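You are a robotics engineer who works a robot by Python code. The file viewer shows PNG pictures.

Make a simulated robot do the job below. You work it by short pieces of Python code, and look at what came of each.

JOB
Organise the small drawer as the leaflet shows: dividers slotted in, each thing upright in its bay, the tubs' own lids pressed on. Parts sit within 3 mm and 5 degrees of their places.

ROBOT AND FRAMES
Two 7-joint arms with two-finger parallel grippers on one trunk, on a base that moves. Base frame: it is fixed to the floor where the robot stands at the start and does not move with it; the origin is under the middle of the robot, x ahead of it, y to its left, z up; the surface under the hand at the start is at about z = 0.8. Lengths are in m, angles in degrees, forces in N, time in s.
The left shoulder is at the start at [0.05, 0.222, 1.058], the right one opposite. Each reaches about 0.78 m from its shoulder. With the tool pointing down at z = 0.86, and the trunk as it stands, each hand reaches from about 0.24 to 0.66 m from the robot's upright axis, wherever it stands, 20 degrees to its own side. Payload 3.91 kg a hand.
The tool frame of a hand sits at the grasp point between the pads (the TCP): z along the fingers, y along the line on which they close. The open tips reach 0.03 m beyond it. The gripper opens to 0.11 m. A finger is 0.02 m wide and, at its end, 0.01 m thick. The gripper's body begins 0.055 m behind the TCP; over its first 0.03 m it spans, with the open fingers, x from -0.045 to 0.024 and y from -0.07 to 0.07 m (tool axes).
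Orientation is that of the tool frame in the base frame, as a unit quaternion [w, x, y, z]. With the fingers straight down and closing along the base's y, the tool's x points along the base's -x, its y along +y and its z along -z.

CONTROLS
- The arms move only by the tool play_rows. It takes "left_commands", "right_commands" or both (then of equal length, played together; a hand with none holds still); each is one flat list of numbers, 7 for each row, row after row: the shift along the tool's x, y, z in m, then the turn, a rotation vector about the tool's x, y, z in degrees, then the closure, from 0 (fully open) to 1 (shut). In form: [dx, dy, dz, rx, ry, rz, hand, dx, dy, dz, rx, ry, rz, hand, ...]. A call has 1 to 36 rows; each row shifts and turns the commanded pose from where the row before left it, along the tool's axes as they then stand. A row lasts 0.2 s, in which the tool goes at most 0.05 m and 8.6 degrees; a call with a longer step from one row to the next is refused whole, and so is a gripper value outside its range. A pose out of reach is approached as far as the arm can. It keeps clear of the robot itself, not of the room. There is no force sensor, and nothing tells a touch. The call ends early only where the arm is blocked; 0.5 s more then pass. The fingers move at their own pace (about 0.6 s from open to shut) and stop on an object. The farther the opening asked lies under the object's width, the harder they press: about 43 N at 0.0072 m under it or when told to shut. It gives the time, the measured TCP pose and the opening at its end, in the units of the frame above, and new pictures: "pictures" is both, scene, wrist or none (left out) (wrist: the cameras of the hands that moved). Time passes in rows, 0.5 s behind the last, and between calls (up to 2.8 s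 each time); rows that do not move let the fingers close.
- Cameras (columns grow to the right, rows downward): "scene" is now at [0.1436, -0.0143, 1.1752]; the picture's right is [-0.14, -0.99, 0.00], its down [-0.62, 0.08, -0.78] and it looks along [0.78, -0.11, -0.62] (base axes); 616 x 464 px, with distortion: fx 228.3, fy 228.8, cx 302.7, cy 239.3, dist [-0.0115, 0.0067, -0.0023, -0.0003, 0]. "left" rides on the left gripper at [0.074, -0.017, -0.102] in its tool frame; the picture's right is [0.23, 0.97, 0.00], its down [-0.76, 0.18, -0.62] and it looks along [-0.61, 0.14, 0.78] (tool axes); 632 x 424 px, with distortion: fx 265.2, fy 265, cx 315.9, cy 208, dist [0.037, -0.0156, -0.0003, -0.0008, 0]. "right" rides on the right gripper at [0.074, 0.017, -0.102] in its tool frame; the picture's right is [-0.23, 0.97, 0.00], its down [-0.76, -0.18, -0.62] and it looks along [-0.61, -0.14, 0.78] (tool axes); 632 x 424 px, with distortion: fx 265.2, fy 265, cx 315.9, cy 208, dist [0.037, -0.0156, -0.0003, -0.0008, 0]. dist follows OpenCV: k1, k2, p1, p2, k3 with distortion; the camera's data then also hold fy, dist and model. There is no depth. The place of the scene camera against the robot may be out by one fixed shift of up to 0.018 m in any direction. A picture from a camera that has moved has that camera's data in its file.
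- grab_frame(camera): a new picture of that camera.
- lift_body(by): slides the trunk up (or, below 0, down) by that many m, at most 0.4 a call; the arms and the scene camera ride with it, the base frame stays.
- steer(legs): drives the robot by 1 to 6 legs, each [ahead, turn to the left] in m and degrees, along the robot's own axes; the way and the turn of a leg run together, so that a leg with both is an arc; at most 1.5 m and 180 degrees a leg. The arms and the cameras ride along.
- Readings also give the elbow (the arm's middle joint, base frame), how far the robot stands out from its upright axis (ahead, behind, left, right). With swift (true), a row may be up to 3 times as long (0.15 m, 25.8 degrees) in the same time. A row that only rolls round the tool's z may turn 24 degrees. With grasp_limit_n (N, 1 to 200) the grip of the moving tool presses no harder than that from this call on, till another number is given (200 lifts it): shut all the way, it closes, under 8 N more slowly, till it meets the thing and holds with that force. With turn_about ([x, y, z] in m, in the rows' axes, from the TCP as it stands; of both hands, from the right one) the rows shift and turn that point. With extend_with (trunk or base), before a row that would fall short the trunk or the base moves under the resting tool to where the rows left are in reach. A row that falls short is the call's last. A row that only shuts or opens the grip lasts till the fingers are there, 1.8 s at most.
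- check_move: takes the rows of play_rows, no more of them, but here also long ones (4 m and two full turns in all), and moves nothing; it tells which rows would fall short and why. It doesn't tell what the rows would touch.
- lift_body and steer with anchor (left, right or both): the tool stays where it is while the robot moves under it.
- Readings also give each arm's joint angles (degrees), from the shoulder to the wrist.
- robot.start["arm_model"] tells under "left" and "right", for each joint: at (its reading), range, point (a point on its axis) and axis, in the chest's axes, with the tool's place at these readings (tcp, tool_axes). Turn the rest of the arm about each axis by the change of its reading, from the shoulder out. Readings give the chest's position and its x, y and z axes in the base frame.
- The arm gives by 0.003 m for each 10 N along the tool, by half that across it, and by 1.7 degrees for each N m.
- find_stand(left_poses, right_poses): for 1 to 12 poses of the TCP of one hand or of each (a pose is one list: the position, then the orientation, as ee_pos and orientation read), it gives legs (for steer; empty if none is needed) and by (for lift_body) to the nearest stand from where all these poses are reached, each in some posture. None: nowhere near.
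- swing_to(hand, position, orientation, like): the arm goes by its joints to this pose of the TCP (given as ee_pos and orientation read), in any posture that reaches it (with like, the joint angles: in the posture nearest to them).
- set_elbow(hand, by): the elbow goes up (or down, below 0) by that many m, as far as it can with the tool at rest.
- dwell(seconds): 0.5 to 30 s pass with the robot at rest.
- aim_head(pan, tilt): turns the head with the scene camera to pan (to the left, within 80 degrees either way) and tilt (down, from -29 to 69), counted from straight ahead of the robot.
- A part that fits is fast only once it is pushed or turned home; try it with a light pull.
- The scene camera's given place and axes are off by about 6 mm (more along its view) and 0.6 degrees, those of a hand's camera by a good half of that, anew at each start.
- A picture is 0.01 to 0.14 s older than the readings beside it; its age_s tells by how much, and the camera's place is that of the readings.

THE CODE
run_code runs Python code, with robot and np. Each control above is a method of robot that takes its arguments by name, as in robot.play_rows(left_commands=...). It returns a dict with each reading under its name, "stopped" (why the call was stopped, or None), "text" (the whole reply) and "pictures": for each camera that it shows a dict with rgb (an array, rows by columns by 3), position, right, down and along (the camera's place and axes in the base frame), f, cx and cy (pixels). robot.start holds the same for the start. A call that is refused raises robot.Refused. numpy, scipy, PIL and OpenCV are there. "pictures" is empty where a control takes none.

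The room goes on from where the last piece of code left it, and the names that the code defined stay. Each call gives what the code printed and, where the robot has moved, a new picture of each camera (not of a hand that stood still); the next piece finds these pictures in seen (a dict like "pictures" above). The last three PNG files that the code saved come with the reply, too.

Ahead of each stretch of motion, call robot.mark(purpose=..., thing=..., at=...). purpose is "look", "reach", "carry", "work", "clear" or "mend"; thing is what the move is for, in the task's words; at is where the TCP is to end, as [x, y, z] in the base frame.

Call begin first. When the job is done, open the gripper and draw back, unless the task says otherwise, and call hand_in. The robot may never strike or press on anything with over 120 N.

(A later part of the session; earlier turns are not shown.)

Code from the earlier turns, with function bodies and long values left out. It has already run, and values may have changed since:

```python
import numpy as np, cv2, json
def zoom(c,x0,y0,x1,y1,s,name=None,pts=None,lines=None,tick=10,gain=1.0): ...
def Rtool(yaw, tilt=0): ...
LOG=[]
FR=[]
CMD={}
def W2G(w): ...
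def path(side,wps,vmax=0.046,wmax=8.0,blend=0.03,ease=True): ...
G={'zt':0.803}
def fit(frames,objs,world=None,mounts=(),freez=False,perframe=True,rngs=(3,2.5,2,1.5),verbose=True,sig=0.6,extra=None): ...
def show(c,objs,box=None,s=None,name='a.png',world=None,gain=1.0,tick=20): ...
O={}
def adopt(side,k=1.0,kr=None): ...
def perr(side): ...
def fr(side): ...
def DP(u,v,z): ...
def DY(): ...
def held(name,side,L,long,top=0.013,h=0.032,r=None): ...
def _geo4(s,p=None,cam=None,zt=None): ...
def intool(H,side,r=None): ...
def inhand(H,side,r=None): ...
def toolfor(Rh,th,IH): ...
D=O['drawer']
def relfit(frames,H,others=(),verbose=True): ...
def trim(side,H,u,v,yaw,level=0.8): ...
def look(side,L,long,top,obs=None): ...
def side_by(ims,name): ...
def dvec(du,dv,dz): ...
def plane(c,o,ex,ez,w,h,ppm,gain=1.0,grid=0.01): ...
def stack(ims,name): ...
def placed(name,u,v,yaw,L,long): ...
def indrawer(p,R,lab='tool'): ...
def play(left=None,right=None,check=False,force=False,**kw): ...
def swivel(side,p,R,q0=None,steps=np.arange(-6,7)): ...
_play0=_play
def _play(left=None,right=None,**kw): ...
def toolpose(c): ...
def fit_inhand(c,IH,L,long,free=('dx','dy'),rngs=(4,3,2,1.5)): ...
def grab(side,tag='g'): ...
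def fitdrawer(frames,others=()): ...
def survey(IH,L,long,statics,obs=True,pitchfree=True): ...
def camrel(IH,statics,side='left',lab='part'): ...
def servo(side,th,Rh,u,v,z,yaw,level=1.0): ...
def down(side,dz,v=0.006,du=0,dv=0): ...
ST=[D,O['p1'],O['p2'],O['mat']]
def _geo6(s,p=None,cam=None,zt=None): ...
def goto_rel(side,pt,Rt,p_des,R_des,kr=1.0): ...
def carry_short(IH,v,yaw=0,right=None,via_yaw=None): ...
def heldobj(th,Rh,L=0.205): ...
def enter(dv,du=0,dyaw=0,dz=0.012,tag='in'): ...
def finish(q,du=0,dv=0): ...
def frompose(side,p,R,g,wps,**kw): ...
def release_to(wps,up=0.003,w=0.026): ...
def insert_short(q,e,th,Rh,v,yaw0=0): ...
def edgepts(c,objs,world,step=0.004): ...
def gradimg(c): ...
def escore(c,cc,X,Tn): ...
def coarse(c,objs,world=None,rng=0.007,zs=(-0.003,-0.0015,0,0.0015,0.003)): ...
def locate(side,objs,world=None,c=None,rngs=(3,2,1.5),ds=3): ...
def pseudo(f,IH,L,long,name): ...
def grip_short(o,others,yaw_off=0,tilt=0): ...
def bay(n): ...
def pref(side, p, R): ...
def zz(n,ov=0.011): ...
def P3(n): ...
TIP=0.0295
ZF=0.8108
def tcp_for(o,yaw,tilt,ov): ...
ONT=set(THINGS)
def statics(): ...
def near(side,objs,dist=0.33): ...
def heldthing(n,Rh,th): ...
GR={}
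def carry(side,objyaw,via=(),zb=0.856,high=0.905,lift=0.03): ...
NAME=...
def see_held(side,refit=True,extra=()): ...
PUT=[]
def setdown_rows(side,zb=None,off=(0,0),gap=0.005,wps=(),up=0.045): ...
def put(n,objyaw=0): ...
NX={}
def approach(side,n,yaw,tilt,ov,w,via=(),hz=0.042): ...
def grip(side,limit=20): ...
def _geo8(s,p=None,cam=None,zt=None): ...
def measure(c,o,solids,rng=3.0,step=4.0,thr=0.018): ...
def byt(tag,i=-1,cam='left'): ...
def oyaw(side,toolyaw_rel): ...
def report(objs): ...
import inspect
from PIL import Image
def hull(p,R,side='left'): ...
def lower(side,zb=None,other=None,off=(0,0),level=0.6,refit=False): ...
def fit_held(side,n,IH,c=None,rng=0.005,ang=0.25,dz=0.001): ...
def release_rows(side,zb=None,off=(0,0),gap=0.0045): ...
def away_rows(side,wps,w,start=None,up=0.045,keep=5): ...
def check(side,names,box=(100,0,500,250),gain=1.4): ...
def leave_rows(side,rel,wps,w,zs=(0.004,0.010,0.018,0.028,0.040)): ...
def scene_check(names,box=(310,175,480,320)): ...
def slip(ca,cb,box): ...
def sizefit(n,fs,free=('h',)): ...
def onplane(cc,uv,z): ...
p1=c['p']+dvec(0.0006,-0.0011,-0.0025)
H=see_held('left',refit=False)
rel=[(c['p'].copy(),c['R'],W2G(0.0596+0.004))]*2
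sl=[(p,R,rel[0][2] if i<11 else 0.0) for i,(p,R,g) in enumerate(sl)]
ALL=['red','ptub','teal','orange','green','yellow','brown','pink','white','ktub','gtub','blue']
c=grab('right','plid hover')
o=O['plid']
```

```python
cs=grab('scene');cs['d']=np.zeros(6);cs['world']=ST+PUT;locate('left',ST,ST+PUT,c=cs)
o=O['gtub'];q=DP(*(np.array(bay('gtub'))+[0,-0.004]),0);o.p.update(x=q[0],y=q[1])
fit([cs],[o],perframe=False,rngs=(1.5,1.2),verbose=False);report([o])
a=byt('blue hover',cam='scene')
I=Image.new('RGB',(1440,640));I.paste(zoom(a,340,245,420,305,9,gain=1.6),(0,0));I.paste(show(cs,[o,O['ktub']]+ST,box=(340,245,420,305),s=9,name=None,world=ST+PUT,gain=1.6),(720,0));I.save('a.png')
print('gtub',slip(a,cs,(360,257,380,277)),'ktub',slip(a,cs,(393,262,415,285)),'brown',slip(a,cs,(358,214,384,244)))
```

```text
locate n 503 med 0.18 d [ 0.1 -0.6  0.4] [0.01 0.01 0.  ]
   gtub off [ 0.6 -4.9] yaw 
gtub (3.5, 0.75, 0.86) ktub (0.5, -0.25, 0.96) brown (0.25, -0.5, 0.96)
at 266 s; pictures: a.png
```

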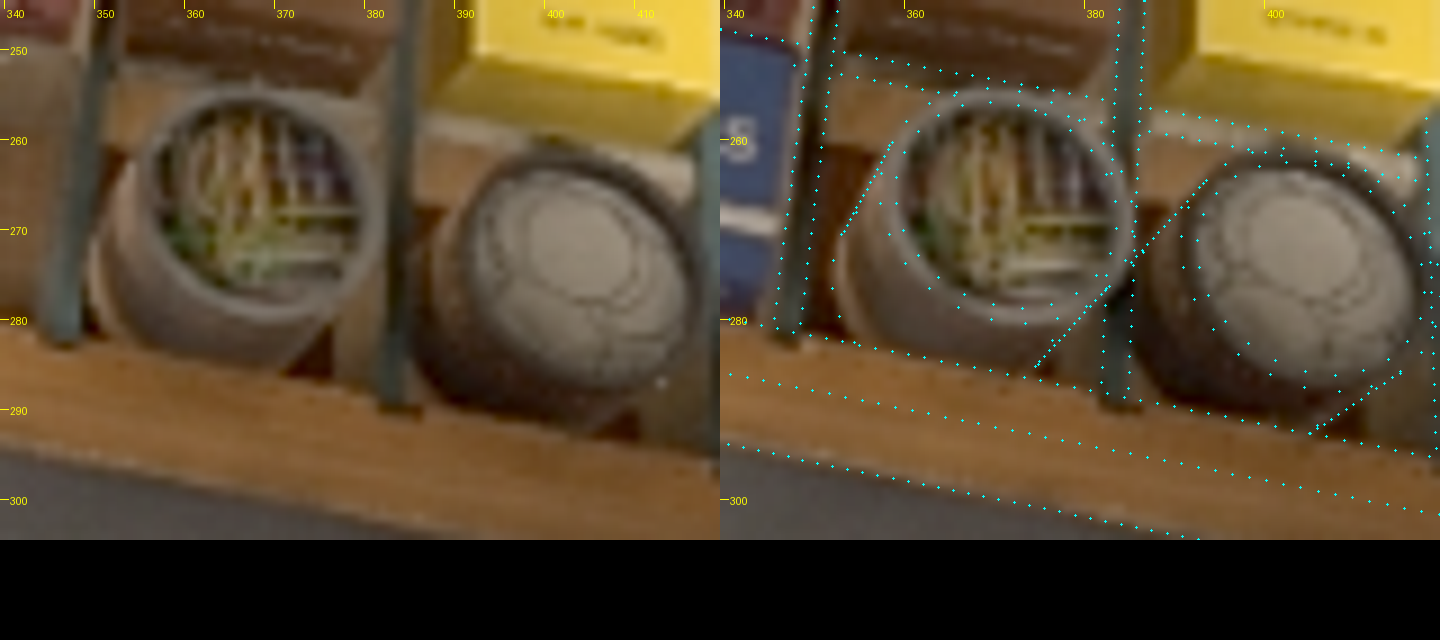

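```python
def grip_lid(n,tipz=0.0012,limit=200):
    side='right';GR[side]=NX[side];g=GR[side];o=O[n];pt,Rt=toolpose(fr(side));ov=o.p['h']-tipz-0.009*abs(np.sin(np.radians(g['tilt'])))
    p_,R_=tcp_for(o,g['yaw'],g['tilt'],ov);p,R=goto_rel(side,pt,Rt,p_,R_,0.8);g0=CMD[side]['g']
    robot.mark(purpose="reach",thing=NAME[n],at=list(p_))
    s=path(side,[dict(p=p+[0,0,0.022],R=R,v=0.022),dict(p=p+[0,0,0.004],v=0.012)],ease=False);s=[(a,b,g0) for a,b,_ in s]+[(p,R,g0)]
    r=play(right=s,tag=n+' down');perr(side);return p_,R_
print(NAME)
p_,R_=grip_lid('plid')
locate('right',[O['plid']],statics()+PUT)
pt,Rt=toolpose(fr('right'));print('to go',((p_-pt)*1000).round(1),'tip over table (reading)',(LOG[-1]['right_ee_pos'][2]-TIP-G['zt'])*1000,'by camera',(pt[2]-TIP-G['zt'])*1000)
show(fr('right'),[O['plid']],box=(230,90,410,240),name='a.png',gain=2.0)
```

```text
{'red': 'red box (plasters)', 'ptub': 'purple tub', 'teal': 'teal shaker', 'orange': 'orange box (erasers)', 'green': 'green box (memo)', 'yellow': 'yellow box (cells)', 'brown': 'brown box', 'pink': 'pink box (tissues)', 'white': 'white box (adaptor)', 'ktub': 'black tub', 'gtub': 'grey tub', 'blue': 'blue box (staples)', 'plid': 'purple lid', 'klid': 'black lid', 'glid': 'grey lid'}
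plid down rows 4 t 267.4 stopped None {"right joints allow a turn about the tool's z of": [230.0, -110.0]} chest [0.3297, 0.2137, 1.1369]
   right [0.4903, -0.4269, 0.8312] err [-2. -0.  0.] [0.31 0.06 0.11] w 0.0683 q [96.6, 73.4, -122.1, 77.7, -81.9, 65.2, -58.0]
  fused err right [-2.1  0.3  0.1] [0.28 0.06 0.13]
  locate n 29 med 0.27 d [-2.7  1.3  1.3] [-0.04 -0.06 -0.01]
to go [ 0.2 -1.7  0.8] tip over table (reading) 0.33662411808010884 by camera 0.3780521659415559
at 267 s; pictures: scene, right, a.png
```

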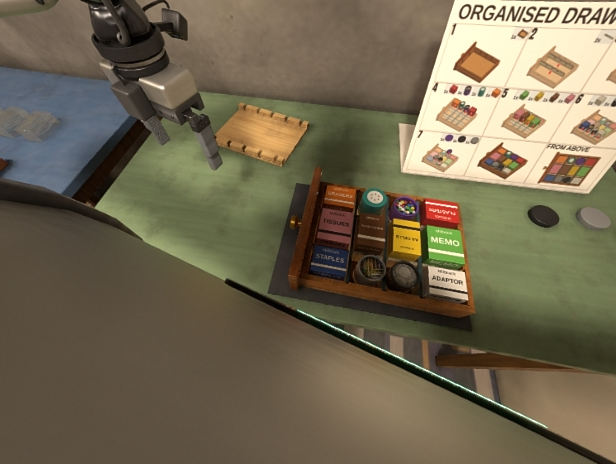

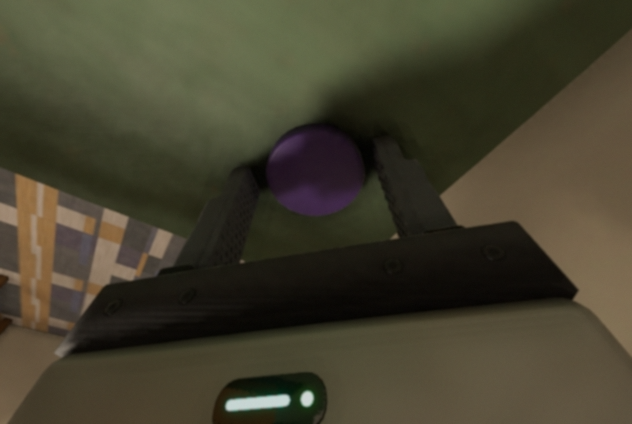

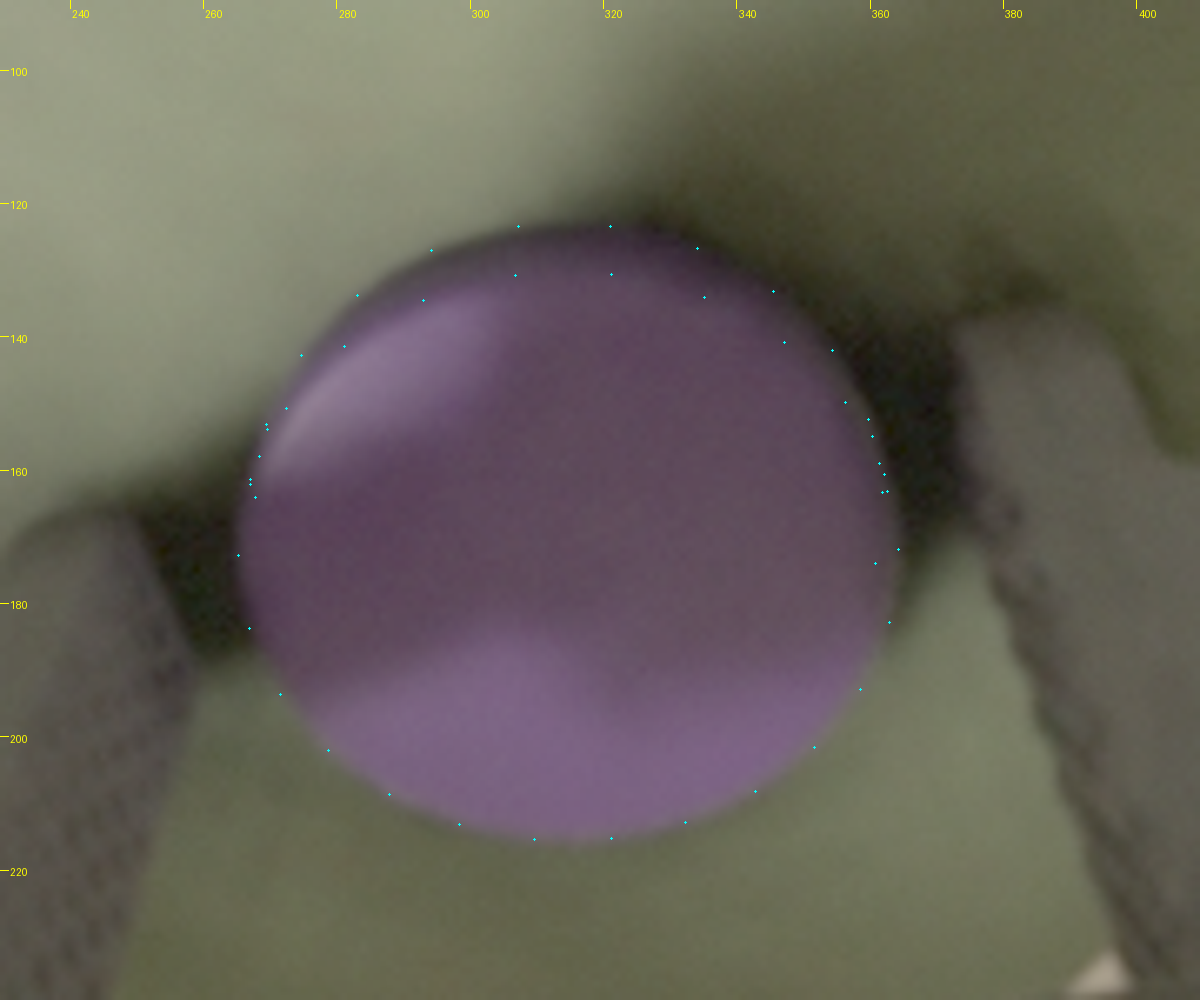

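```python
def close_lid(n,p_,R_):
    side='right';g=GR[side];o=O[n];pt,Rt=toolpose(fr(side));p,R=goto_rel(side,pt,Rt,p_,R_,0.7);g0=CMD[side]['g']
    r=play(right=[(p,R,g0),(p,R,g0),(p,R,1.0)],tag=n+' grip',grasp_limit_n=200);perr(side)
    c=fr(side);locate(side,[o],statics()+PUT) if False else None
    c['d']=np.zeros(6);pt,Rt=toolpose(c);th=np.r_[(p_+R_[:,2]*TIP)[:2]-p_[:2]+pt[:2],G['zt']]
    g['wid']=r['right_width'];g['IH'],H=fit_held(side,n,(Rt.T@np.eye(3),Rt.T@(th-pt)),rng=0.003,ang=0.15,dz=0.001);ONT.discard(n)
    print('width',g['wid'],'tip over lid base',(g['IH'][1][2]-TIP)*1000);return H
H=close_lid('plid',p_,R_)
show(fr('right'),[H],box=(230,90,410,240),name='a.png',gain=2.0)
```

```text
plid grip rows 3 t 268.8 stopped None {"right joints allow a turn about the tool's z of": [230.0, -110.0]} chest [0.3296, 0.2137, 1.1369]
   right [0.4916, -0.4278, 0.8313] err [-0.9  0.8 -0.7] [0.03 0.27 0.18] w 0.0522 q [96.6, 73.0, -122.0, 77.2, -82.0, 65.5, -57.7]
  fused err right [-1.5 -0.3 -0.3] [0.04 0.2  0.11]
  held plid base in tool [-0.7  0.5 30.8] moved [-0.7  0.5  0. ] turned [ 0.  0. -0.] n 20 med 0.24
width 0.0522 tip over lid base 1.3060337417024268
at 269 s; pictures: scene, right, a.png
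```

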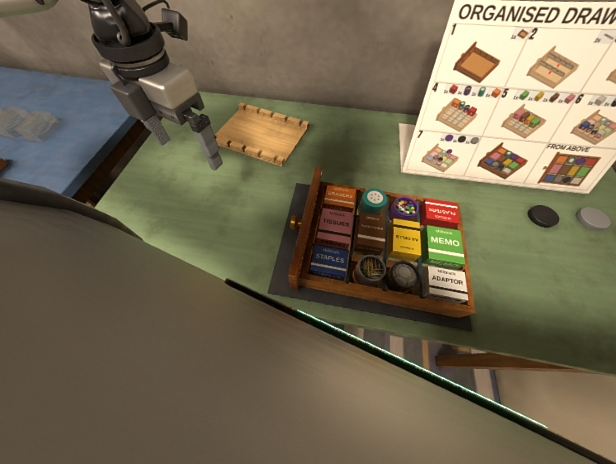

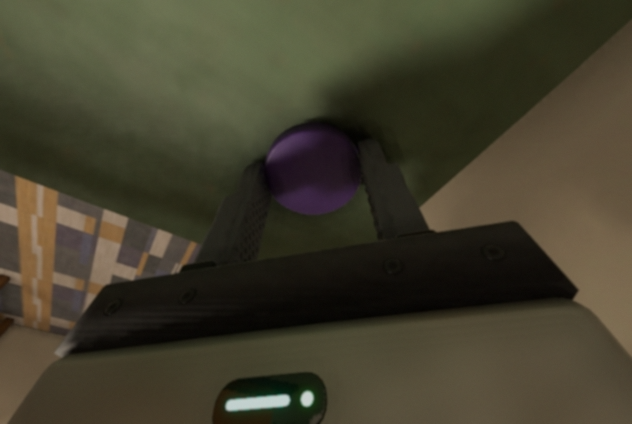

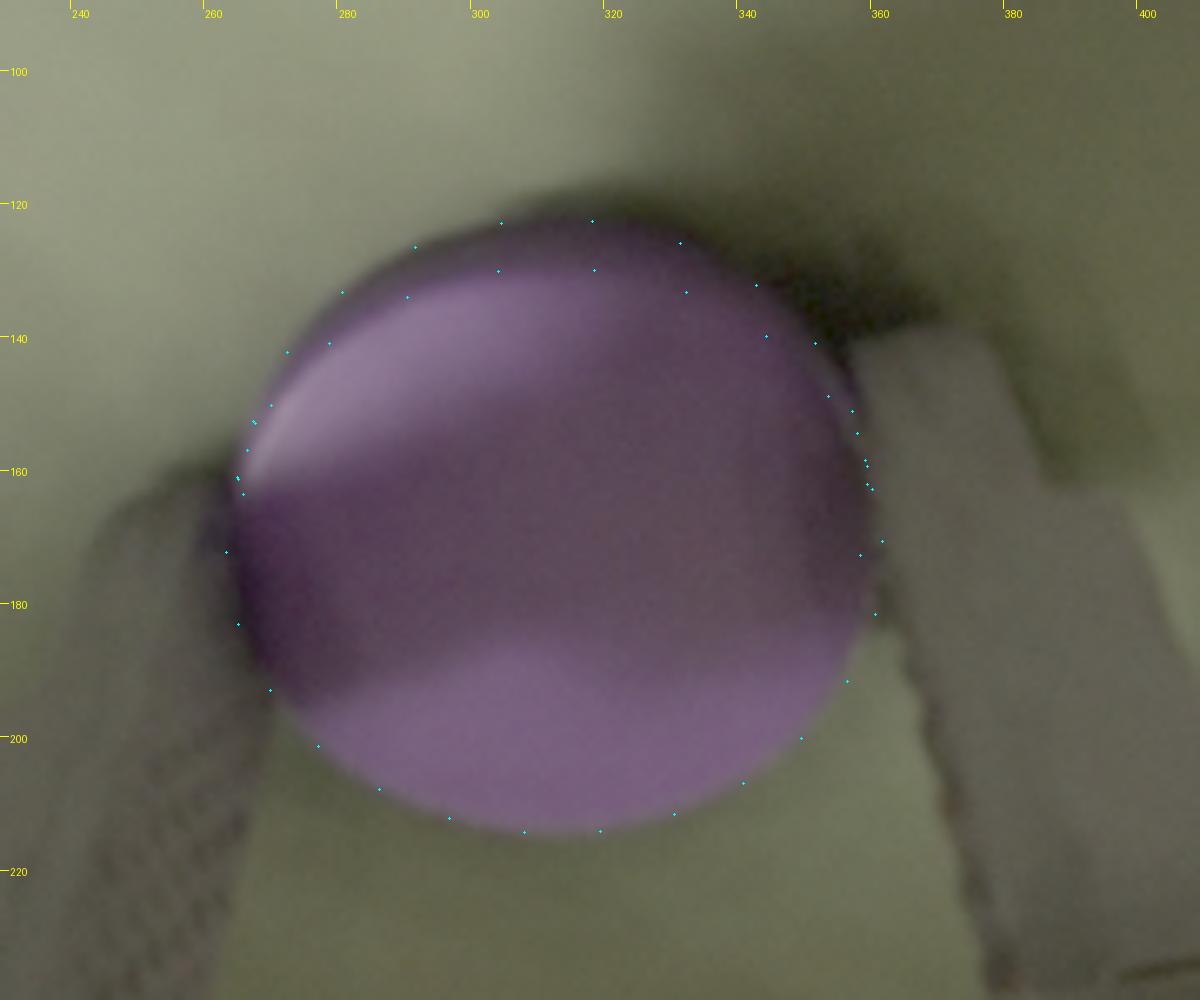

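```python
def uv_of(o):
    Rd,td=D.frame(D.p);return tuple((Rd.T@(np.array([o.p['x'],o.p['y'],0])-td))[:2])
adopt('right',0.9,0.6)
GR['right']['uv']=uv_of(O['ptub']);print(GR['right']['uv'])
s=carry('right',oyaw('right',-133),via=[dict(p=[0.555,-0.29,0.925])],high=0.897,lift=0.03,zb=0.874)
robot.mark(purpose="carry",thing=NAME['plid'],at=list(s[-1][0]-[0,0,0.022]))
r=play(right=s,tag='plid over');perr('right')
H=see_held('right',refit=True)
show(fr('right'),ST+PUT+[H],box=(160,20,500,260),name='a.png',gain=1.8)
```

```text
(np.float64(0.07016365258023534), np.float64(-0.03216632229044657))
plid over rows 21 t 273.1 stopped None {"right joints allow a turn about the tool's z of": [160.0, -180.0]} chest [0.3297, 0.2137, 1.1368]
   right [0.6995, -0.0026, 0.9063] err [0.3 0.8 1.5] [-0.02  0.14  0.14] w 0.0522 q [100.7, 18.3, -111.0, 96.2, -81.4, 71.8, 15.0]
  fused err right [0.4 0.7 1.5] [-0.02  0.09  0.08]
  held plid base in tool [-0.1  0.7 30.9] moved [0.6 0.3 0.1] turned [ 0.01 -0.   -0.  ] n 25 med 0.33
  locate n 584 med 0.48 d [-1.2  0.9  1. ] [0.09 0.05 0.04]
   plid base in drawer: u,v,z [ 69.6 -30.9 875. ] yaw,pitch,roll [12.34 -0.07 -0.05]
   off bay centre (mm) [-0.6  1.3]
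   lowest tip over base 1.3
at 273 s; pictures: scene, right, a.png
```

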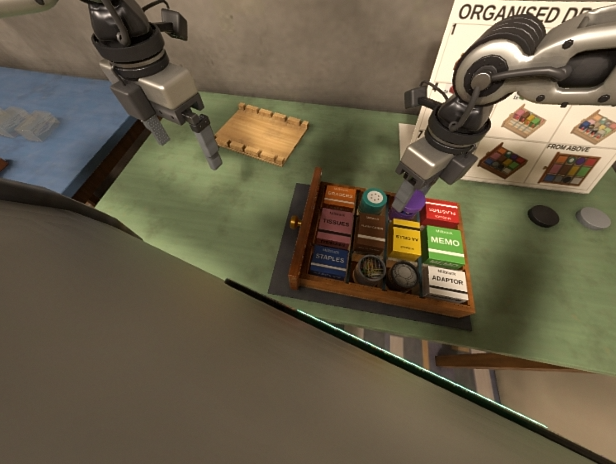

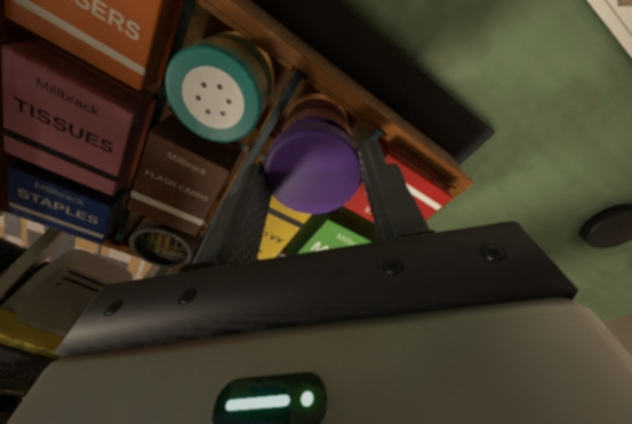

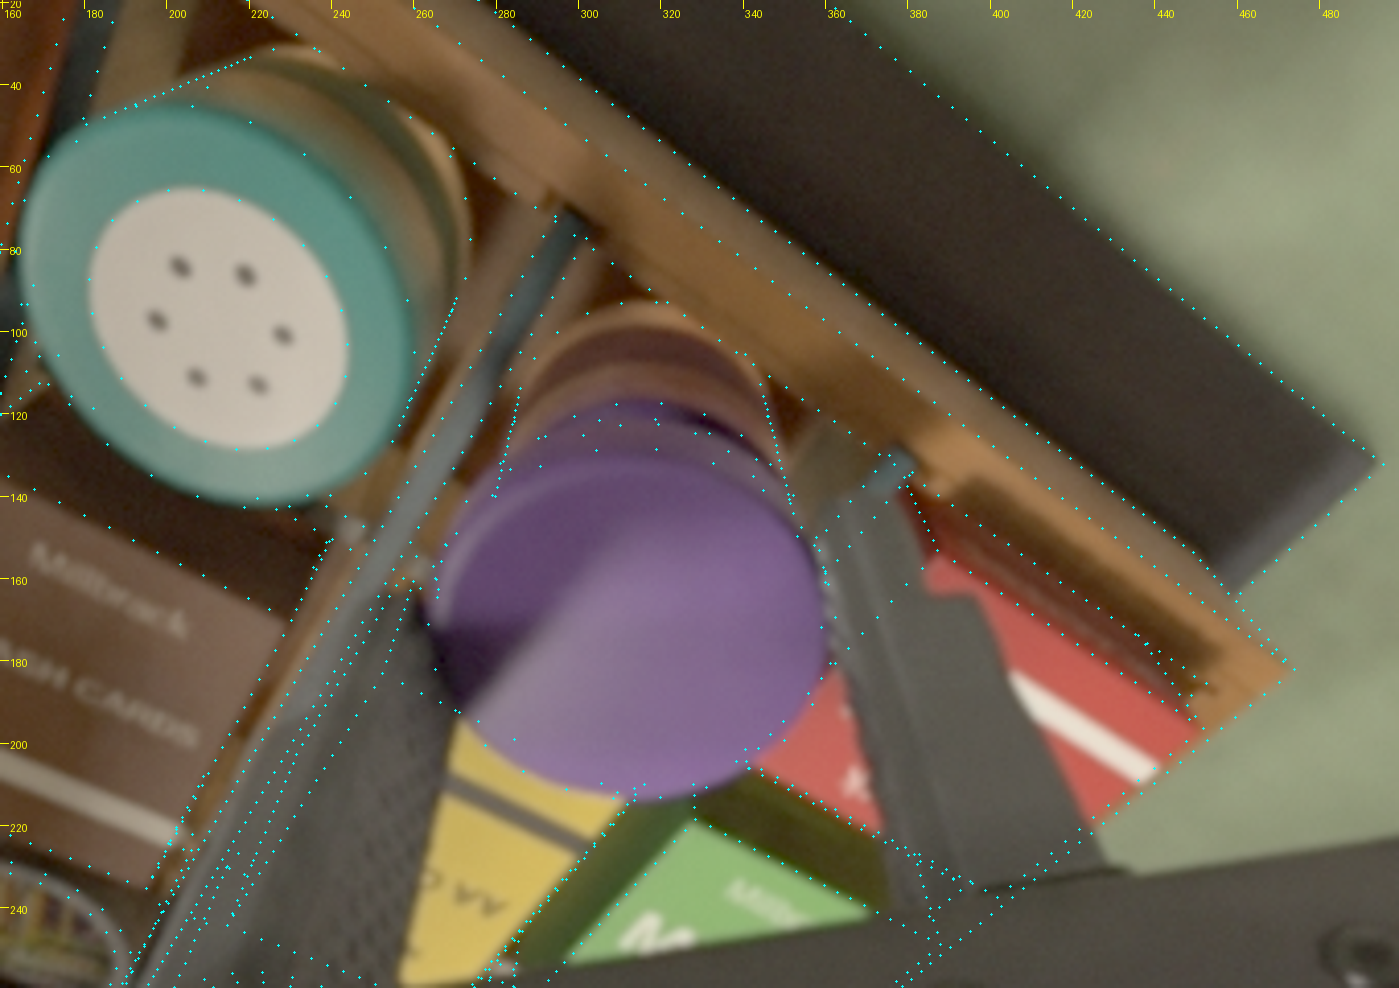

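```python
def lid_near(tub,dz=0.002):
    g=GR['right'];u,v=g['uv'];zt=ZF+O[tub].p['h']
    p,R=servo('right',g['th'],g['Rh'],u,v,zt+dz,g['e'][0],0.7);p0=CMD['right']['p']
    s=[(np.r_[p[:2],(p0[2]*2+p[2])/3],R,1.0),(np.r_[p[:2],(p0[2]+2*p[2])/3],R,1.0),(p,R,1.0)]
    r=play(right=s,tag=g['n']+' near');perr('right');return see_held('right',refit=False)
H=lid_near('ptub')
print(slip(byt('plid over',cam='right'),fr('right'),(275,175,355,220)))
show(fr('right'),ST+PUT+[H],box=(230,70,410,230),name='a.png',gain=1.8)
```

```text
plid near rows 3 t 274.0 stopped None {"right joints allow a turn about the tool's z of": [160.0, -180.0]} chest [0.3297, 0.2137, 1.1368]
   right [0.7013, -0.0048, 0.8922] err [1.8 0.1 1.1] [-0.05  0.09  0.14] w 0.0522 q [99.1, 18.3, -111.8, 95.5, -82.8, 70.7, 14.7]
  fused err right [ 1.4 -0.7  1.1] [-0.12  0.01  0.16]
  locate n 495 med 0.49 d [-1.3  0.8  0.6] [ 0.15 -0.21  0.04]
   plid base in drawer: u,v,z [ 71.2 -33.5 861. ] yaw,pitch,roll [12.34 -0.11  0.05]
   off bay centre (mm) [ 1.1 -1.4]
   lowest tip over base 1.3
(6.75, -4.75, 0.51)
at 274 s; pictures: scene, right, a.png
```

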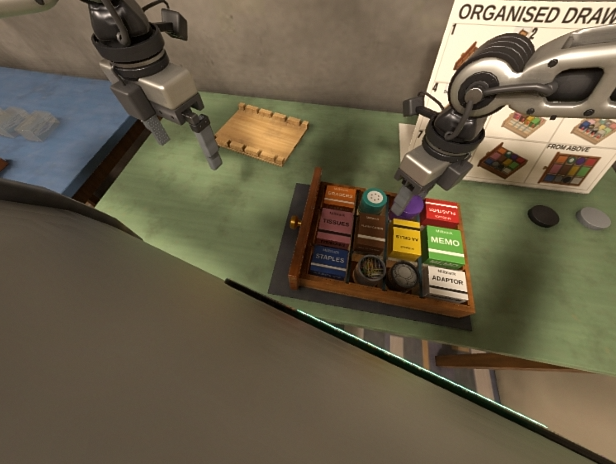

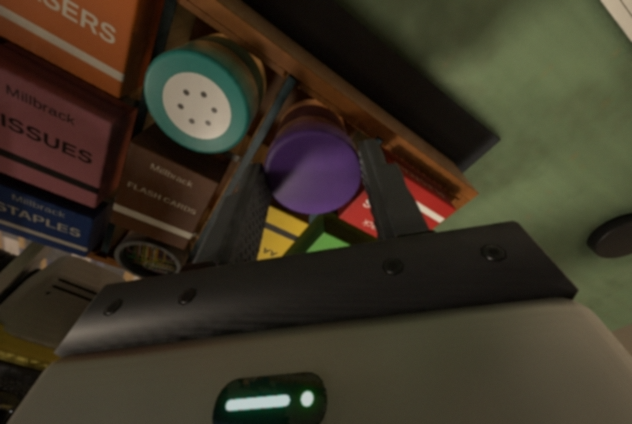

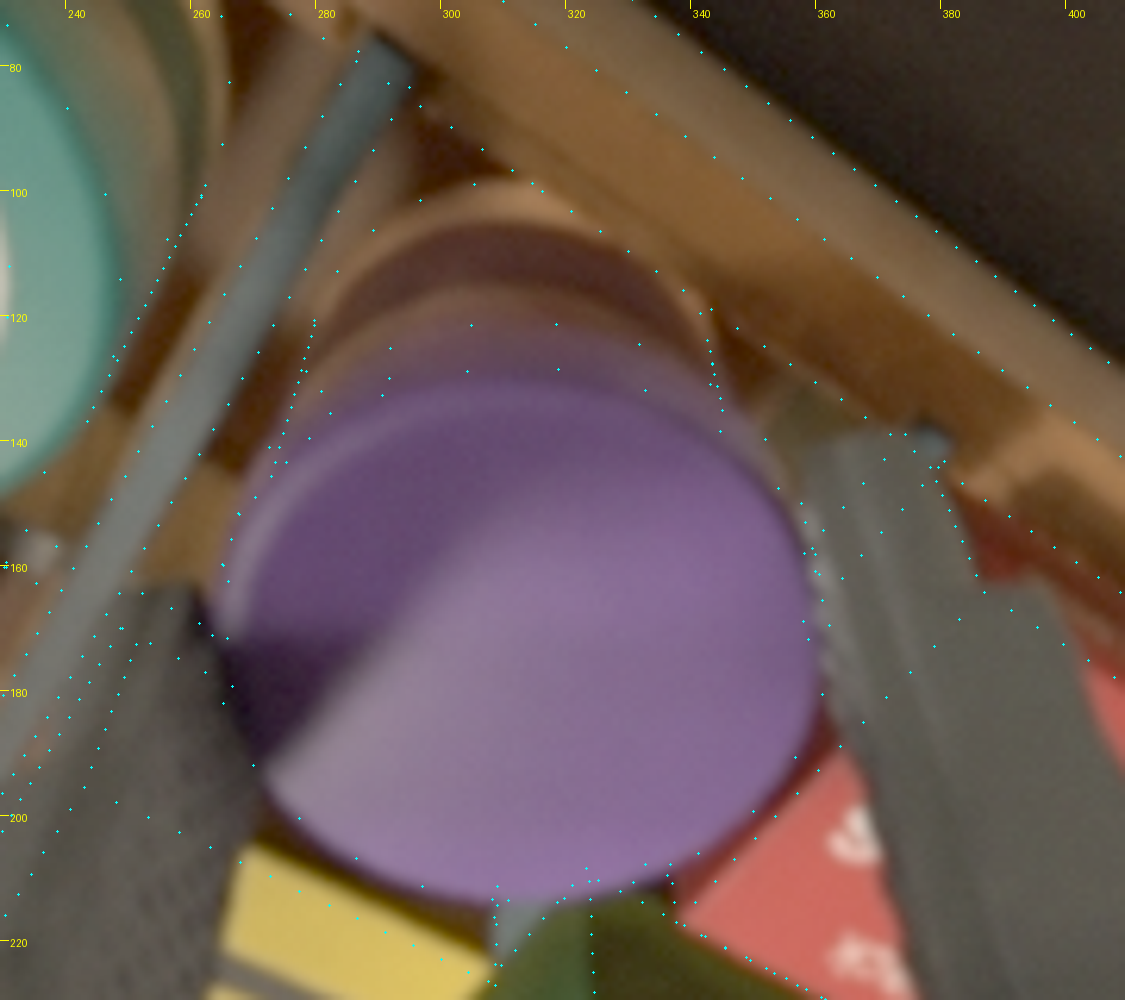

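```python
def lid_trim(dz=0.0):
    g=GR['right'];d=np.array(g['uv'])-g['q'][:2];c=CMD['right']
    r=play(right=[(c['p']+dvec(d[0],d[1],dz),c['R'],1.0)],tag=g['n']+' trim');perr('right');return see_held('right',refit=False)
H=lid_trim(-0.0007)
show(fr('right'),ST+PUT+[H],box=(230,70,410,230),name='a.png',gain=1.8)
```

```text
plid trim rows 1 t 274.5 stopped None {"right joints allow a turn about the tool's z of": [160.0, -180.0]} chest [0.3296, 0.2138, 1.1368]
   right [0.7002, -0.0024, 0.8905] err [1.5 0.9 0.1] [0.09 0.02 0.14] w 0.0522 q [99.1, 18.1, -111.9, 95.8, -82.9, 70.5, 15.1]
  fused err right [1.5 0.5 0.8] [ 0.01 -0.03  0.12]
  locate n 465 med 0.45 d [-1.   1.   1.9] [ 0.03  0.03 -0.  ]
   plid base in drawer: u,v,z [ 69.7 -31.9 860. ] yaw,pitch,roll [12.44 -0.07 -0.05]
   off bay centre (mm) [-0.4  0.3]
   lowest tip over base 1.3
at 275 s; pictures: scene, a.png
```

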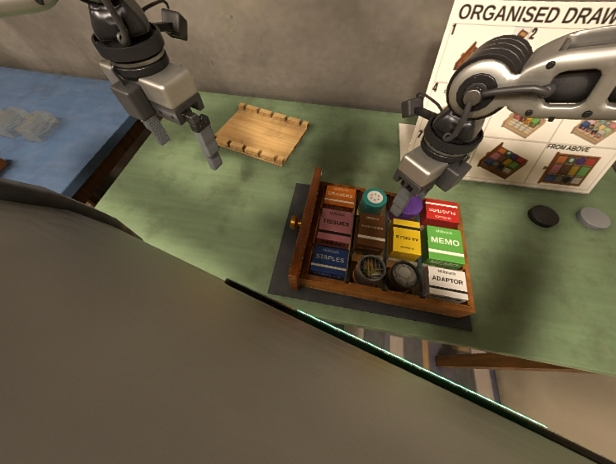

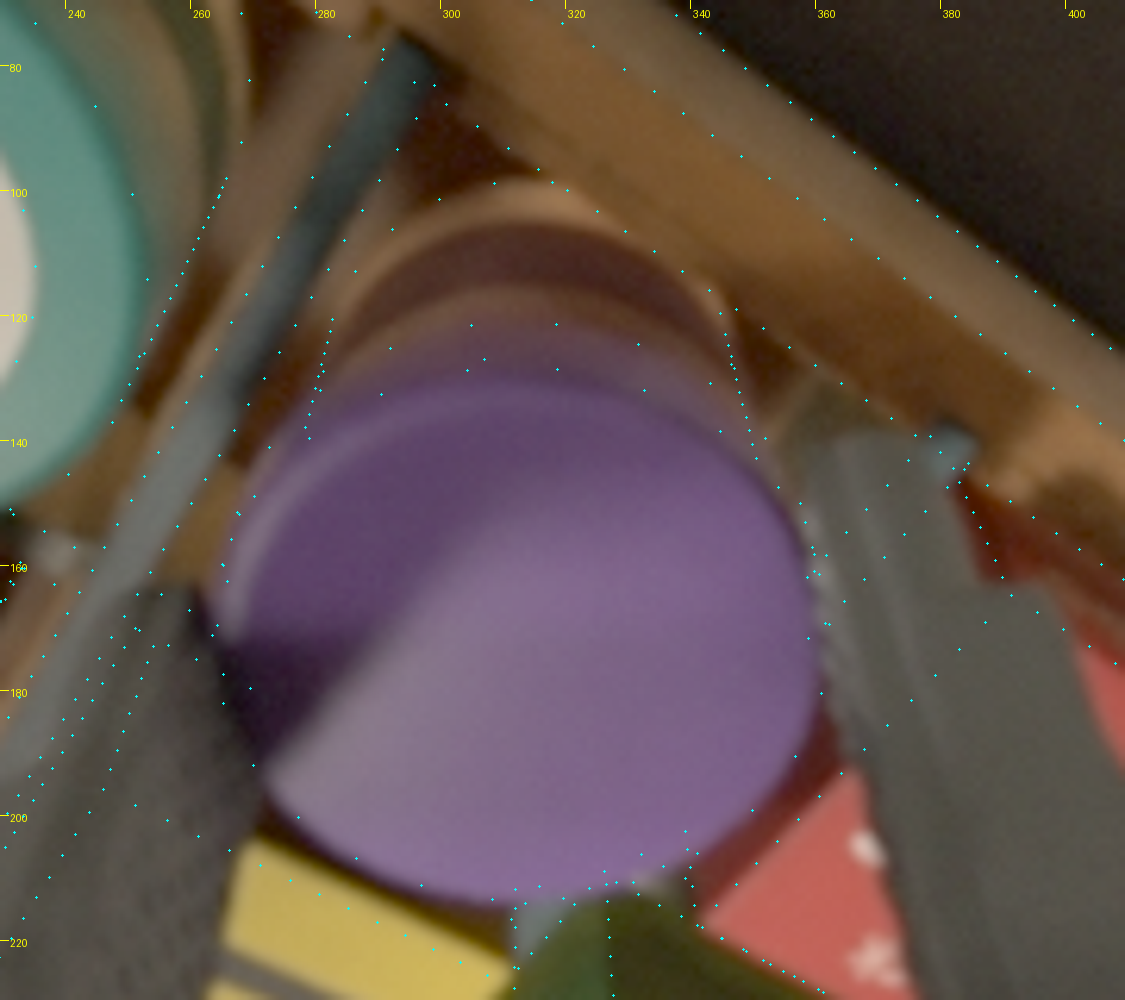

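```python
def lid_push(dz,n,tag):
    c=CMD['right'];p0=c['p'].copy();z0=GR['right']['q'][2]
    r=play(right=[(p0+[0,0,dz*k/n],c['R'],1.0) for k in range(1,n+1)],tag=GR['right']['n']+' '+tag,force=False);perr('right')
    H=see_held('right',refit=False);print('   asked',dz*1000,'went',round((GR['right']['q'][2]-z0)*1000,1));return H
robot.mark(purpose="work",thing=NAME['plid'],at=list(CMD['right']['p']-[0,0,0.008]))
H=lid_push(-0.008,4,'set')
show(fr('right'),ST+PUT+[H],box=(230,70,410,230),name='a.png',gain=1.8)
```

```text
plid set rows 4 t 275.6 stopped None {"right joints allow a turn about the tool's z of": [160.0, -180.0]} chest [0.3291, 0.2148, 1.1371]
   right [0.7009, -0.0025, 0.8892] err [2.2 0.8 6.8] [-0.51 -0.77 -0.11] w 0.0522 q [99.0, 17.9, -112.2, 96.0, -84.0, 70.1, 16.0]
  fused err right [1.8 1.2 7. ] [-0.53 -0.76 -0.1 ]
  locate n 485 med 0.5 d [0.2 1.6 1.5] [0.11 0.01 0.03]
   plid base in drawer: u,v,z [ 70.4 -31.6 858.3] yaw,pitch,roll [12.22 -0.82 -0.48]
   off bay centre (mm) [0.2 0.6]
   lowest tip over base 0.8
   asked -8.0 went -1.7
at 276 s; pictures: scene, a.png
```

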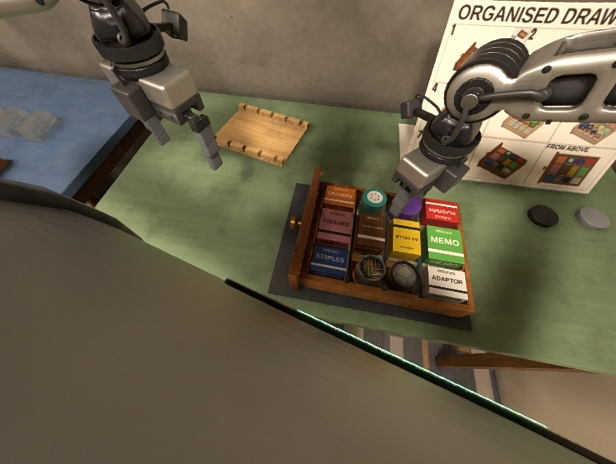

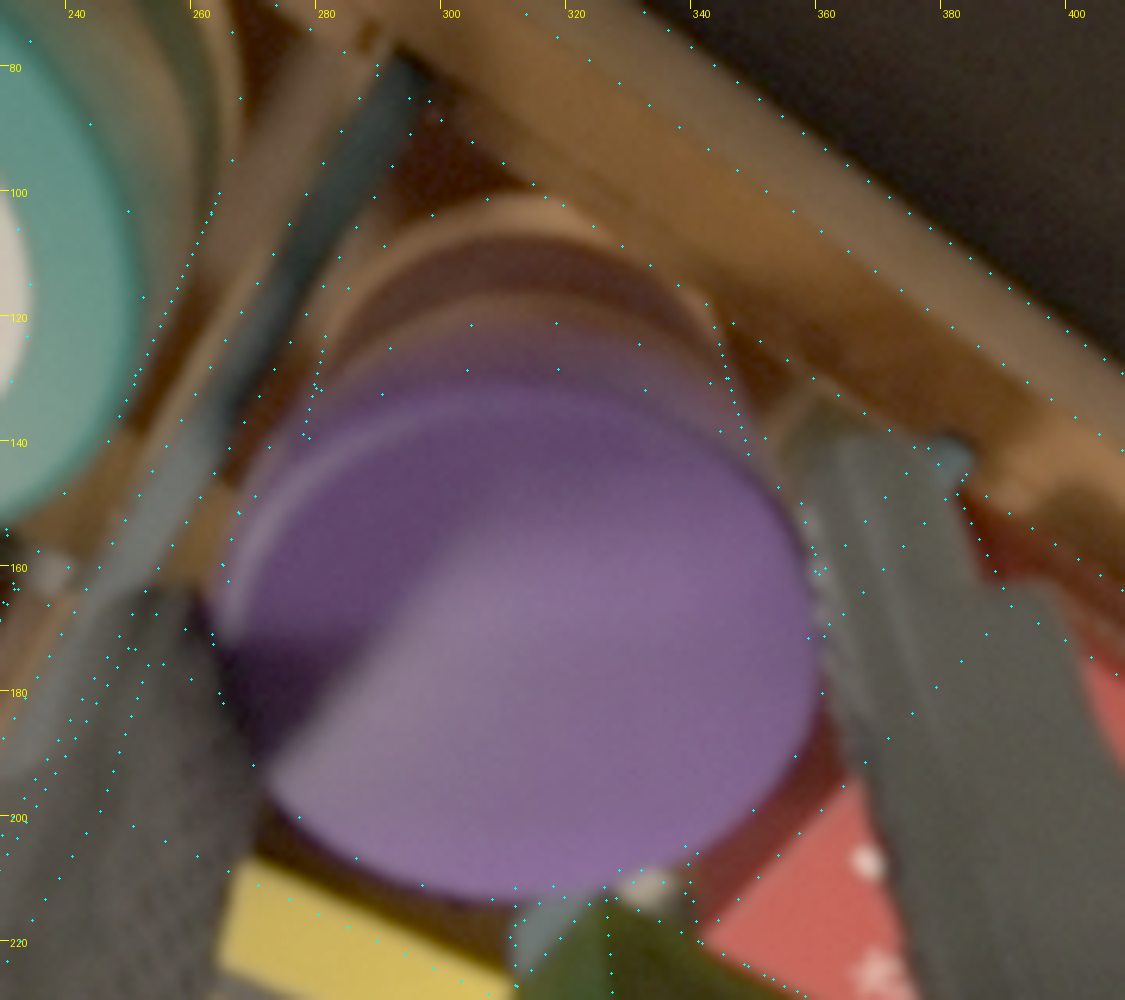

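```python
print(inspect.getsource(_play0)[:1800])
print([k for k in LOG[-1].keys()])
cs=grab('scene');I=zoom(cs,385,185,430,225,14,gain=1.6);I.save('a.png')
print([(i,f['tag'],f['cam']) for i,f in enumerate(FR) if f['cam']!='scene'][:75])
```

```text
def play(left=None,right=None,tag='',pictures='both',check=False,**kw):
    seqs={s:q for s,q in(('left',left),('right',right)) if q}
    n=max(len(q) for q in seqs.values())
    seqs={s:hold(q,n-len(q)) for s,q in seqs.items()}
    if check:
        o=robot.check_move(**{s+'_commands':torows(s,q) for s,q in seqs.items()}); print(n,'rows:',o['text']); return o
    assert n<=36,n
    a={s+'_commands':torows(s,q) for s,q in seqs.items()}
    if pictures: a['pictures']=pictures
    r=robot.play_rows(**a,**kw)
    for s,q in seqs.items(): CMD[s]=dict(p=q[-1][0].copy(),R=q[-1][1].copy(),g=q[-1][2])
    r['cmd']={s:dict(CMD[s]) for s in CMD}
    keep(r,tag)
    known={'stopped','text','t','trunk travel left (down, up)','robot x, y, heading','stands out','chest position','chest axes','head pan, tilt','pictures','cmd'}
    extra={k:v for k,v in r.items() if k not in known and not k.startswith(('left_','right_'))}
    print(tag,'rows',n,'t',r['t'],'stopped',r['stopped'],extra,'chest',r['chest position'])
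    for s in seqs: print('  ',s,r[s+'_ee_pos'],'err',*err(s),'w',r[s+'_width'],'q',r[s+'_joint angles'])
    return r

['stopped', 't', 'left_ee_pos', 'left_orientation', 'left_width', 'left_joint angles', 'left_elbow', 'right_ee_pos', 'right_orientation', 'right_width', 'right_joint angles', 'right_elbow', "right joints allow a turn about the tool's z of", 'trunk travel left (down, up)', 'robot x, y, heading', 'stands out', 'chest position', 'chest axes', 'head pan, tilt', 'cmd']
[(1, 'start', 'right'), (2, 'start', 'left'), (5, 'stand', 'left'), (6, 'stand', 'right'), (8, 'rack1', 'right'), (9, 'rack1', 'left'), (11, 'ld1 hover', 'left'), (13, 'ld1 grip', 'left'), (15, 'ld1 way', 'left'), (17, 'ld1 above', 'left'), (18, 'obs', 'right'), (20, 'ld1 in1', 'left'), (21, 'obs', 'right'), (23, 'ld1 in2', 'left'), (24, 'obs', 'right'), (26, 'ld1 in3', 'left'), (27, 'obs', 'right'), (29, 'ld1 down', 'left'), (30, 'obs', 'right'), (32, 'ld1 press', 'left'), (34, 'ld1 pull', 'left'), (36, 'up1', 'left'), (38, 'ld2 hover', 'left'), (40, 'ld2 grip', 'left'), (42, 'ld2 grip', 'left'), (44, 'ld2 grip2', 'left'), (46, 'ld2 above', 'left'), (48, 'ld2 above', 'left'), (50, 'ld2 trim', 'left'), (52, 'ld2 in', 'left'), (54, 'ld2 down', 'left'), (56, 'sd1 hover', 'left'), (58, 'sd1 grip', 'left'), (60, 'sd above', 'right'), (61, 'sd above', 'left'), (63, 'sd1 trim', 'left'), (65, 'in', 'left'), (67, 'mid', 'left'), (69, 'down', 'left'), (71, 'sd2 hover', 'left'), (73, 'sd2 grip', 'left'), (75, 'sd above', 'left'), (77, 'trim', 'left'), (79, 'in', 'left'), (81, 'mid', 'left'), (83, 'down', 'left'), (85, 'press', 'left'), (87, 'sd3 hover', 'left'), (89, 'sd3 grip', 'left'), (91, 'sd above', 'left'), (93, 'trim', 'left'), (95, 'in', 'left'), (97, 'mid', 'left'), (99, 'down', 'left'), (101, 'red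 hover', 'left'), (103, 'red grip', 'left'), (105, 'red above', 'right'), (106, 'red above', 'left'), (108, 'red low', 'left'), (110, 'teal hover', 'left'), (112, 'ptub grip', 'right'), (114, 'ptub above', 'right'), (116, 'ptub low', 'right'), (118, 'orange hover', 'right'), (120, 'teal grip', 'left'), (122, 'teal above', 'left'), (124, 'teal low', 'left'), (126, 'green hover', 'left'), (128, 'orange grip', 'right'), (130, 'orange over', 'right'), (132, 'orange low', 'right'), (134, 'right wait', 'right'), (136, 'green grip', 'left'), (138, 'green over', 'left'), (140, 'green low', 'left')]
at 276 s; pictures: a.png
```

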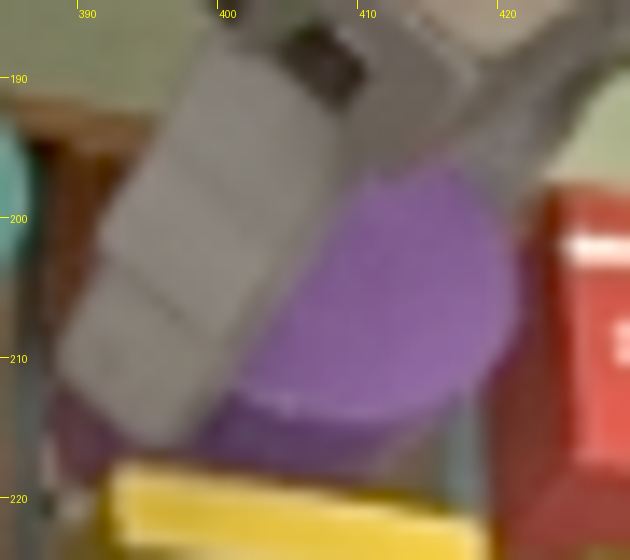

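```python
from scipy.spatial.transform import Rotation as Rot
def q2R(q): return Rot.from_quat([q[1],q[2],q[3],q[0]]).as_matrix()
for i,f in enumerate(FR):
    if f['cam']=='scene' or 'cmd' not in f['rd']: continue
    if any(k in f['tag'] for k in('press','down','pull','ld2 grip','plid')):
        sd=f['cam'];r_=f['rd'];c_=r_['cmd'][sd]
        print(i,f['tag'],sd,np.round(r_[sd+'_ee_pos'],3),((np.array(r_[sd+'_ee_pos'])-c_['p'])*1000).round(1),np.degrees(Rot.from_matrix(q2R(r_[sd+'_orientation'])@c_['R'].T).as_rotvec()).round(2),'elbow',r_[sd+'_elbow'])
f=byt('red hover');zoom(f,0,0,110,120,9,gain=1.5).save('a.png')
f=FR[8];Image.fromarray(f['rgb']).resize((1264,848),Image.LANCZOS).save('b.png')
```

```text
29 ld1 down left [0.677 0.031 0.859] [0.8 0.9 1.6] [-0.33  0.2  -0.01] elbow [0.7522, 0.304, 1.106]
32 ld1 press left [0.677 0.03  0.857] [0.5 0.3 3. ] [-0.49  0.21  0.24] elbow [0.7511, 0.3057, 1.1058]
34 ld1 pull left [0.677 0.03  0.861] [ 0.5  0.4 -1. ] [-0.1   0.09  0.08] elbow [0.7532, 0.3021, 1.1083]
40 ld2 grip left [0.999 0.36  0.865] [ 2.6 -2.1 15.3] [ 0.31 -0.19  0.43] elbow [0.7503, 0.4927, 1.1062]
42 ld2 grip left [1.006 0.358 0.862] [-0.1  0.2 12.4] [-0.36 -0.43  0.1 ] elbow [0.7372, 0.5202, 1.1041]
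44 ld2 grip2 left [1.006 0.356 0.852] [ 0.  -2.4  2.5] [-0.38  0.04  0.08] elbow [0.7387, 0.5178, 1.101]
54 ld2 down left [0.597 0.042 0.858] [0.6 0.1 4.5] [-0.45  0.06  0.04] elbow [0.7402, 0.2857, 1.0823]
69 down left [ 0.621 -0.018  0.857] [-1.5 -0.3  5.2] [-0.04 -0.31 -0.26] elbow [0.7231, 0.2465, 1.0879]
83 down left [0.639 0.042 0.857] [0.4 1.7 4.7] [0.28 0.74 0.05] elbow [0.7492, 0.3016, 1.0893]
85 press left [0.638 0.042 0.857] [0.3 1.7 7.6] [0.39 0.62 0.05] elbow [0.7492, 0.3016, 1.0893]
99 down left [0.651 0.101 0.856] [-1.7  2.5  4. ] [-0.16 -0.22 -0.44] elbow [0.7616, 0.3627, 1.0921]
190 plid hover right [ 0.487 -0.427  0.877] [-0.7 -1.2 -0.1] [ 0.15  0.29 -0.15] elbow [0.237, -0.3042, 1.146]
227 plid hover right [ 0.487 -0.427  0.877] [-0.7 -1.  -0.4] [ 0.15  0.29 -0.15] elbow [0.2377, -0.3051, 1.1509]
229 plid down right [ 0.49  -0.427  0.831] [-2. -0.  0.] [0.31 0.06 0.11] elbow [0.2568, -0.3053, 1.136]
231 plid grip right [ 0.492 -0.428  0.831] [-0.9  0.8 -0.7] [0.03 0.27 0.18] elbow [0.2593, -0.304, 1.139]
233 plid over right [ 0.7   -0.003  0.906] [0.3 0.8 1.5] [-0.02  0.14  0.14] elbow [0.5091, -0.1983, 1.1835]
235 plid near right [ 0.701 -0.005  0.892] [1.8 0.1 1.1] [-0.05  0.09  0.14] elbow [0.5069, -0.1962, 1.1774]
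237 plid trim right [ 0.7   -0.002  0.89 ] [1.5 0.9 0.1] [0.09 0.02 0.14] elbow [0.514, -0.1981, 1.1759]
239 plid set right [ 0.701 -0.002  0.889] [2.2 0.8 6.8] [-0.51 -0.77 -0.11] elbow [0.5106, -0.1961, 1.1744]
at 276 s; pictures: a.png, b.png
```

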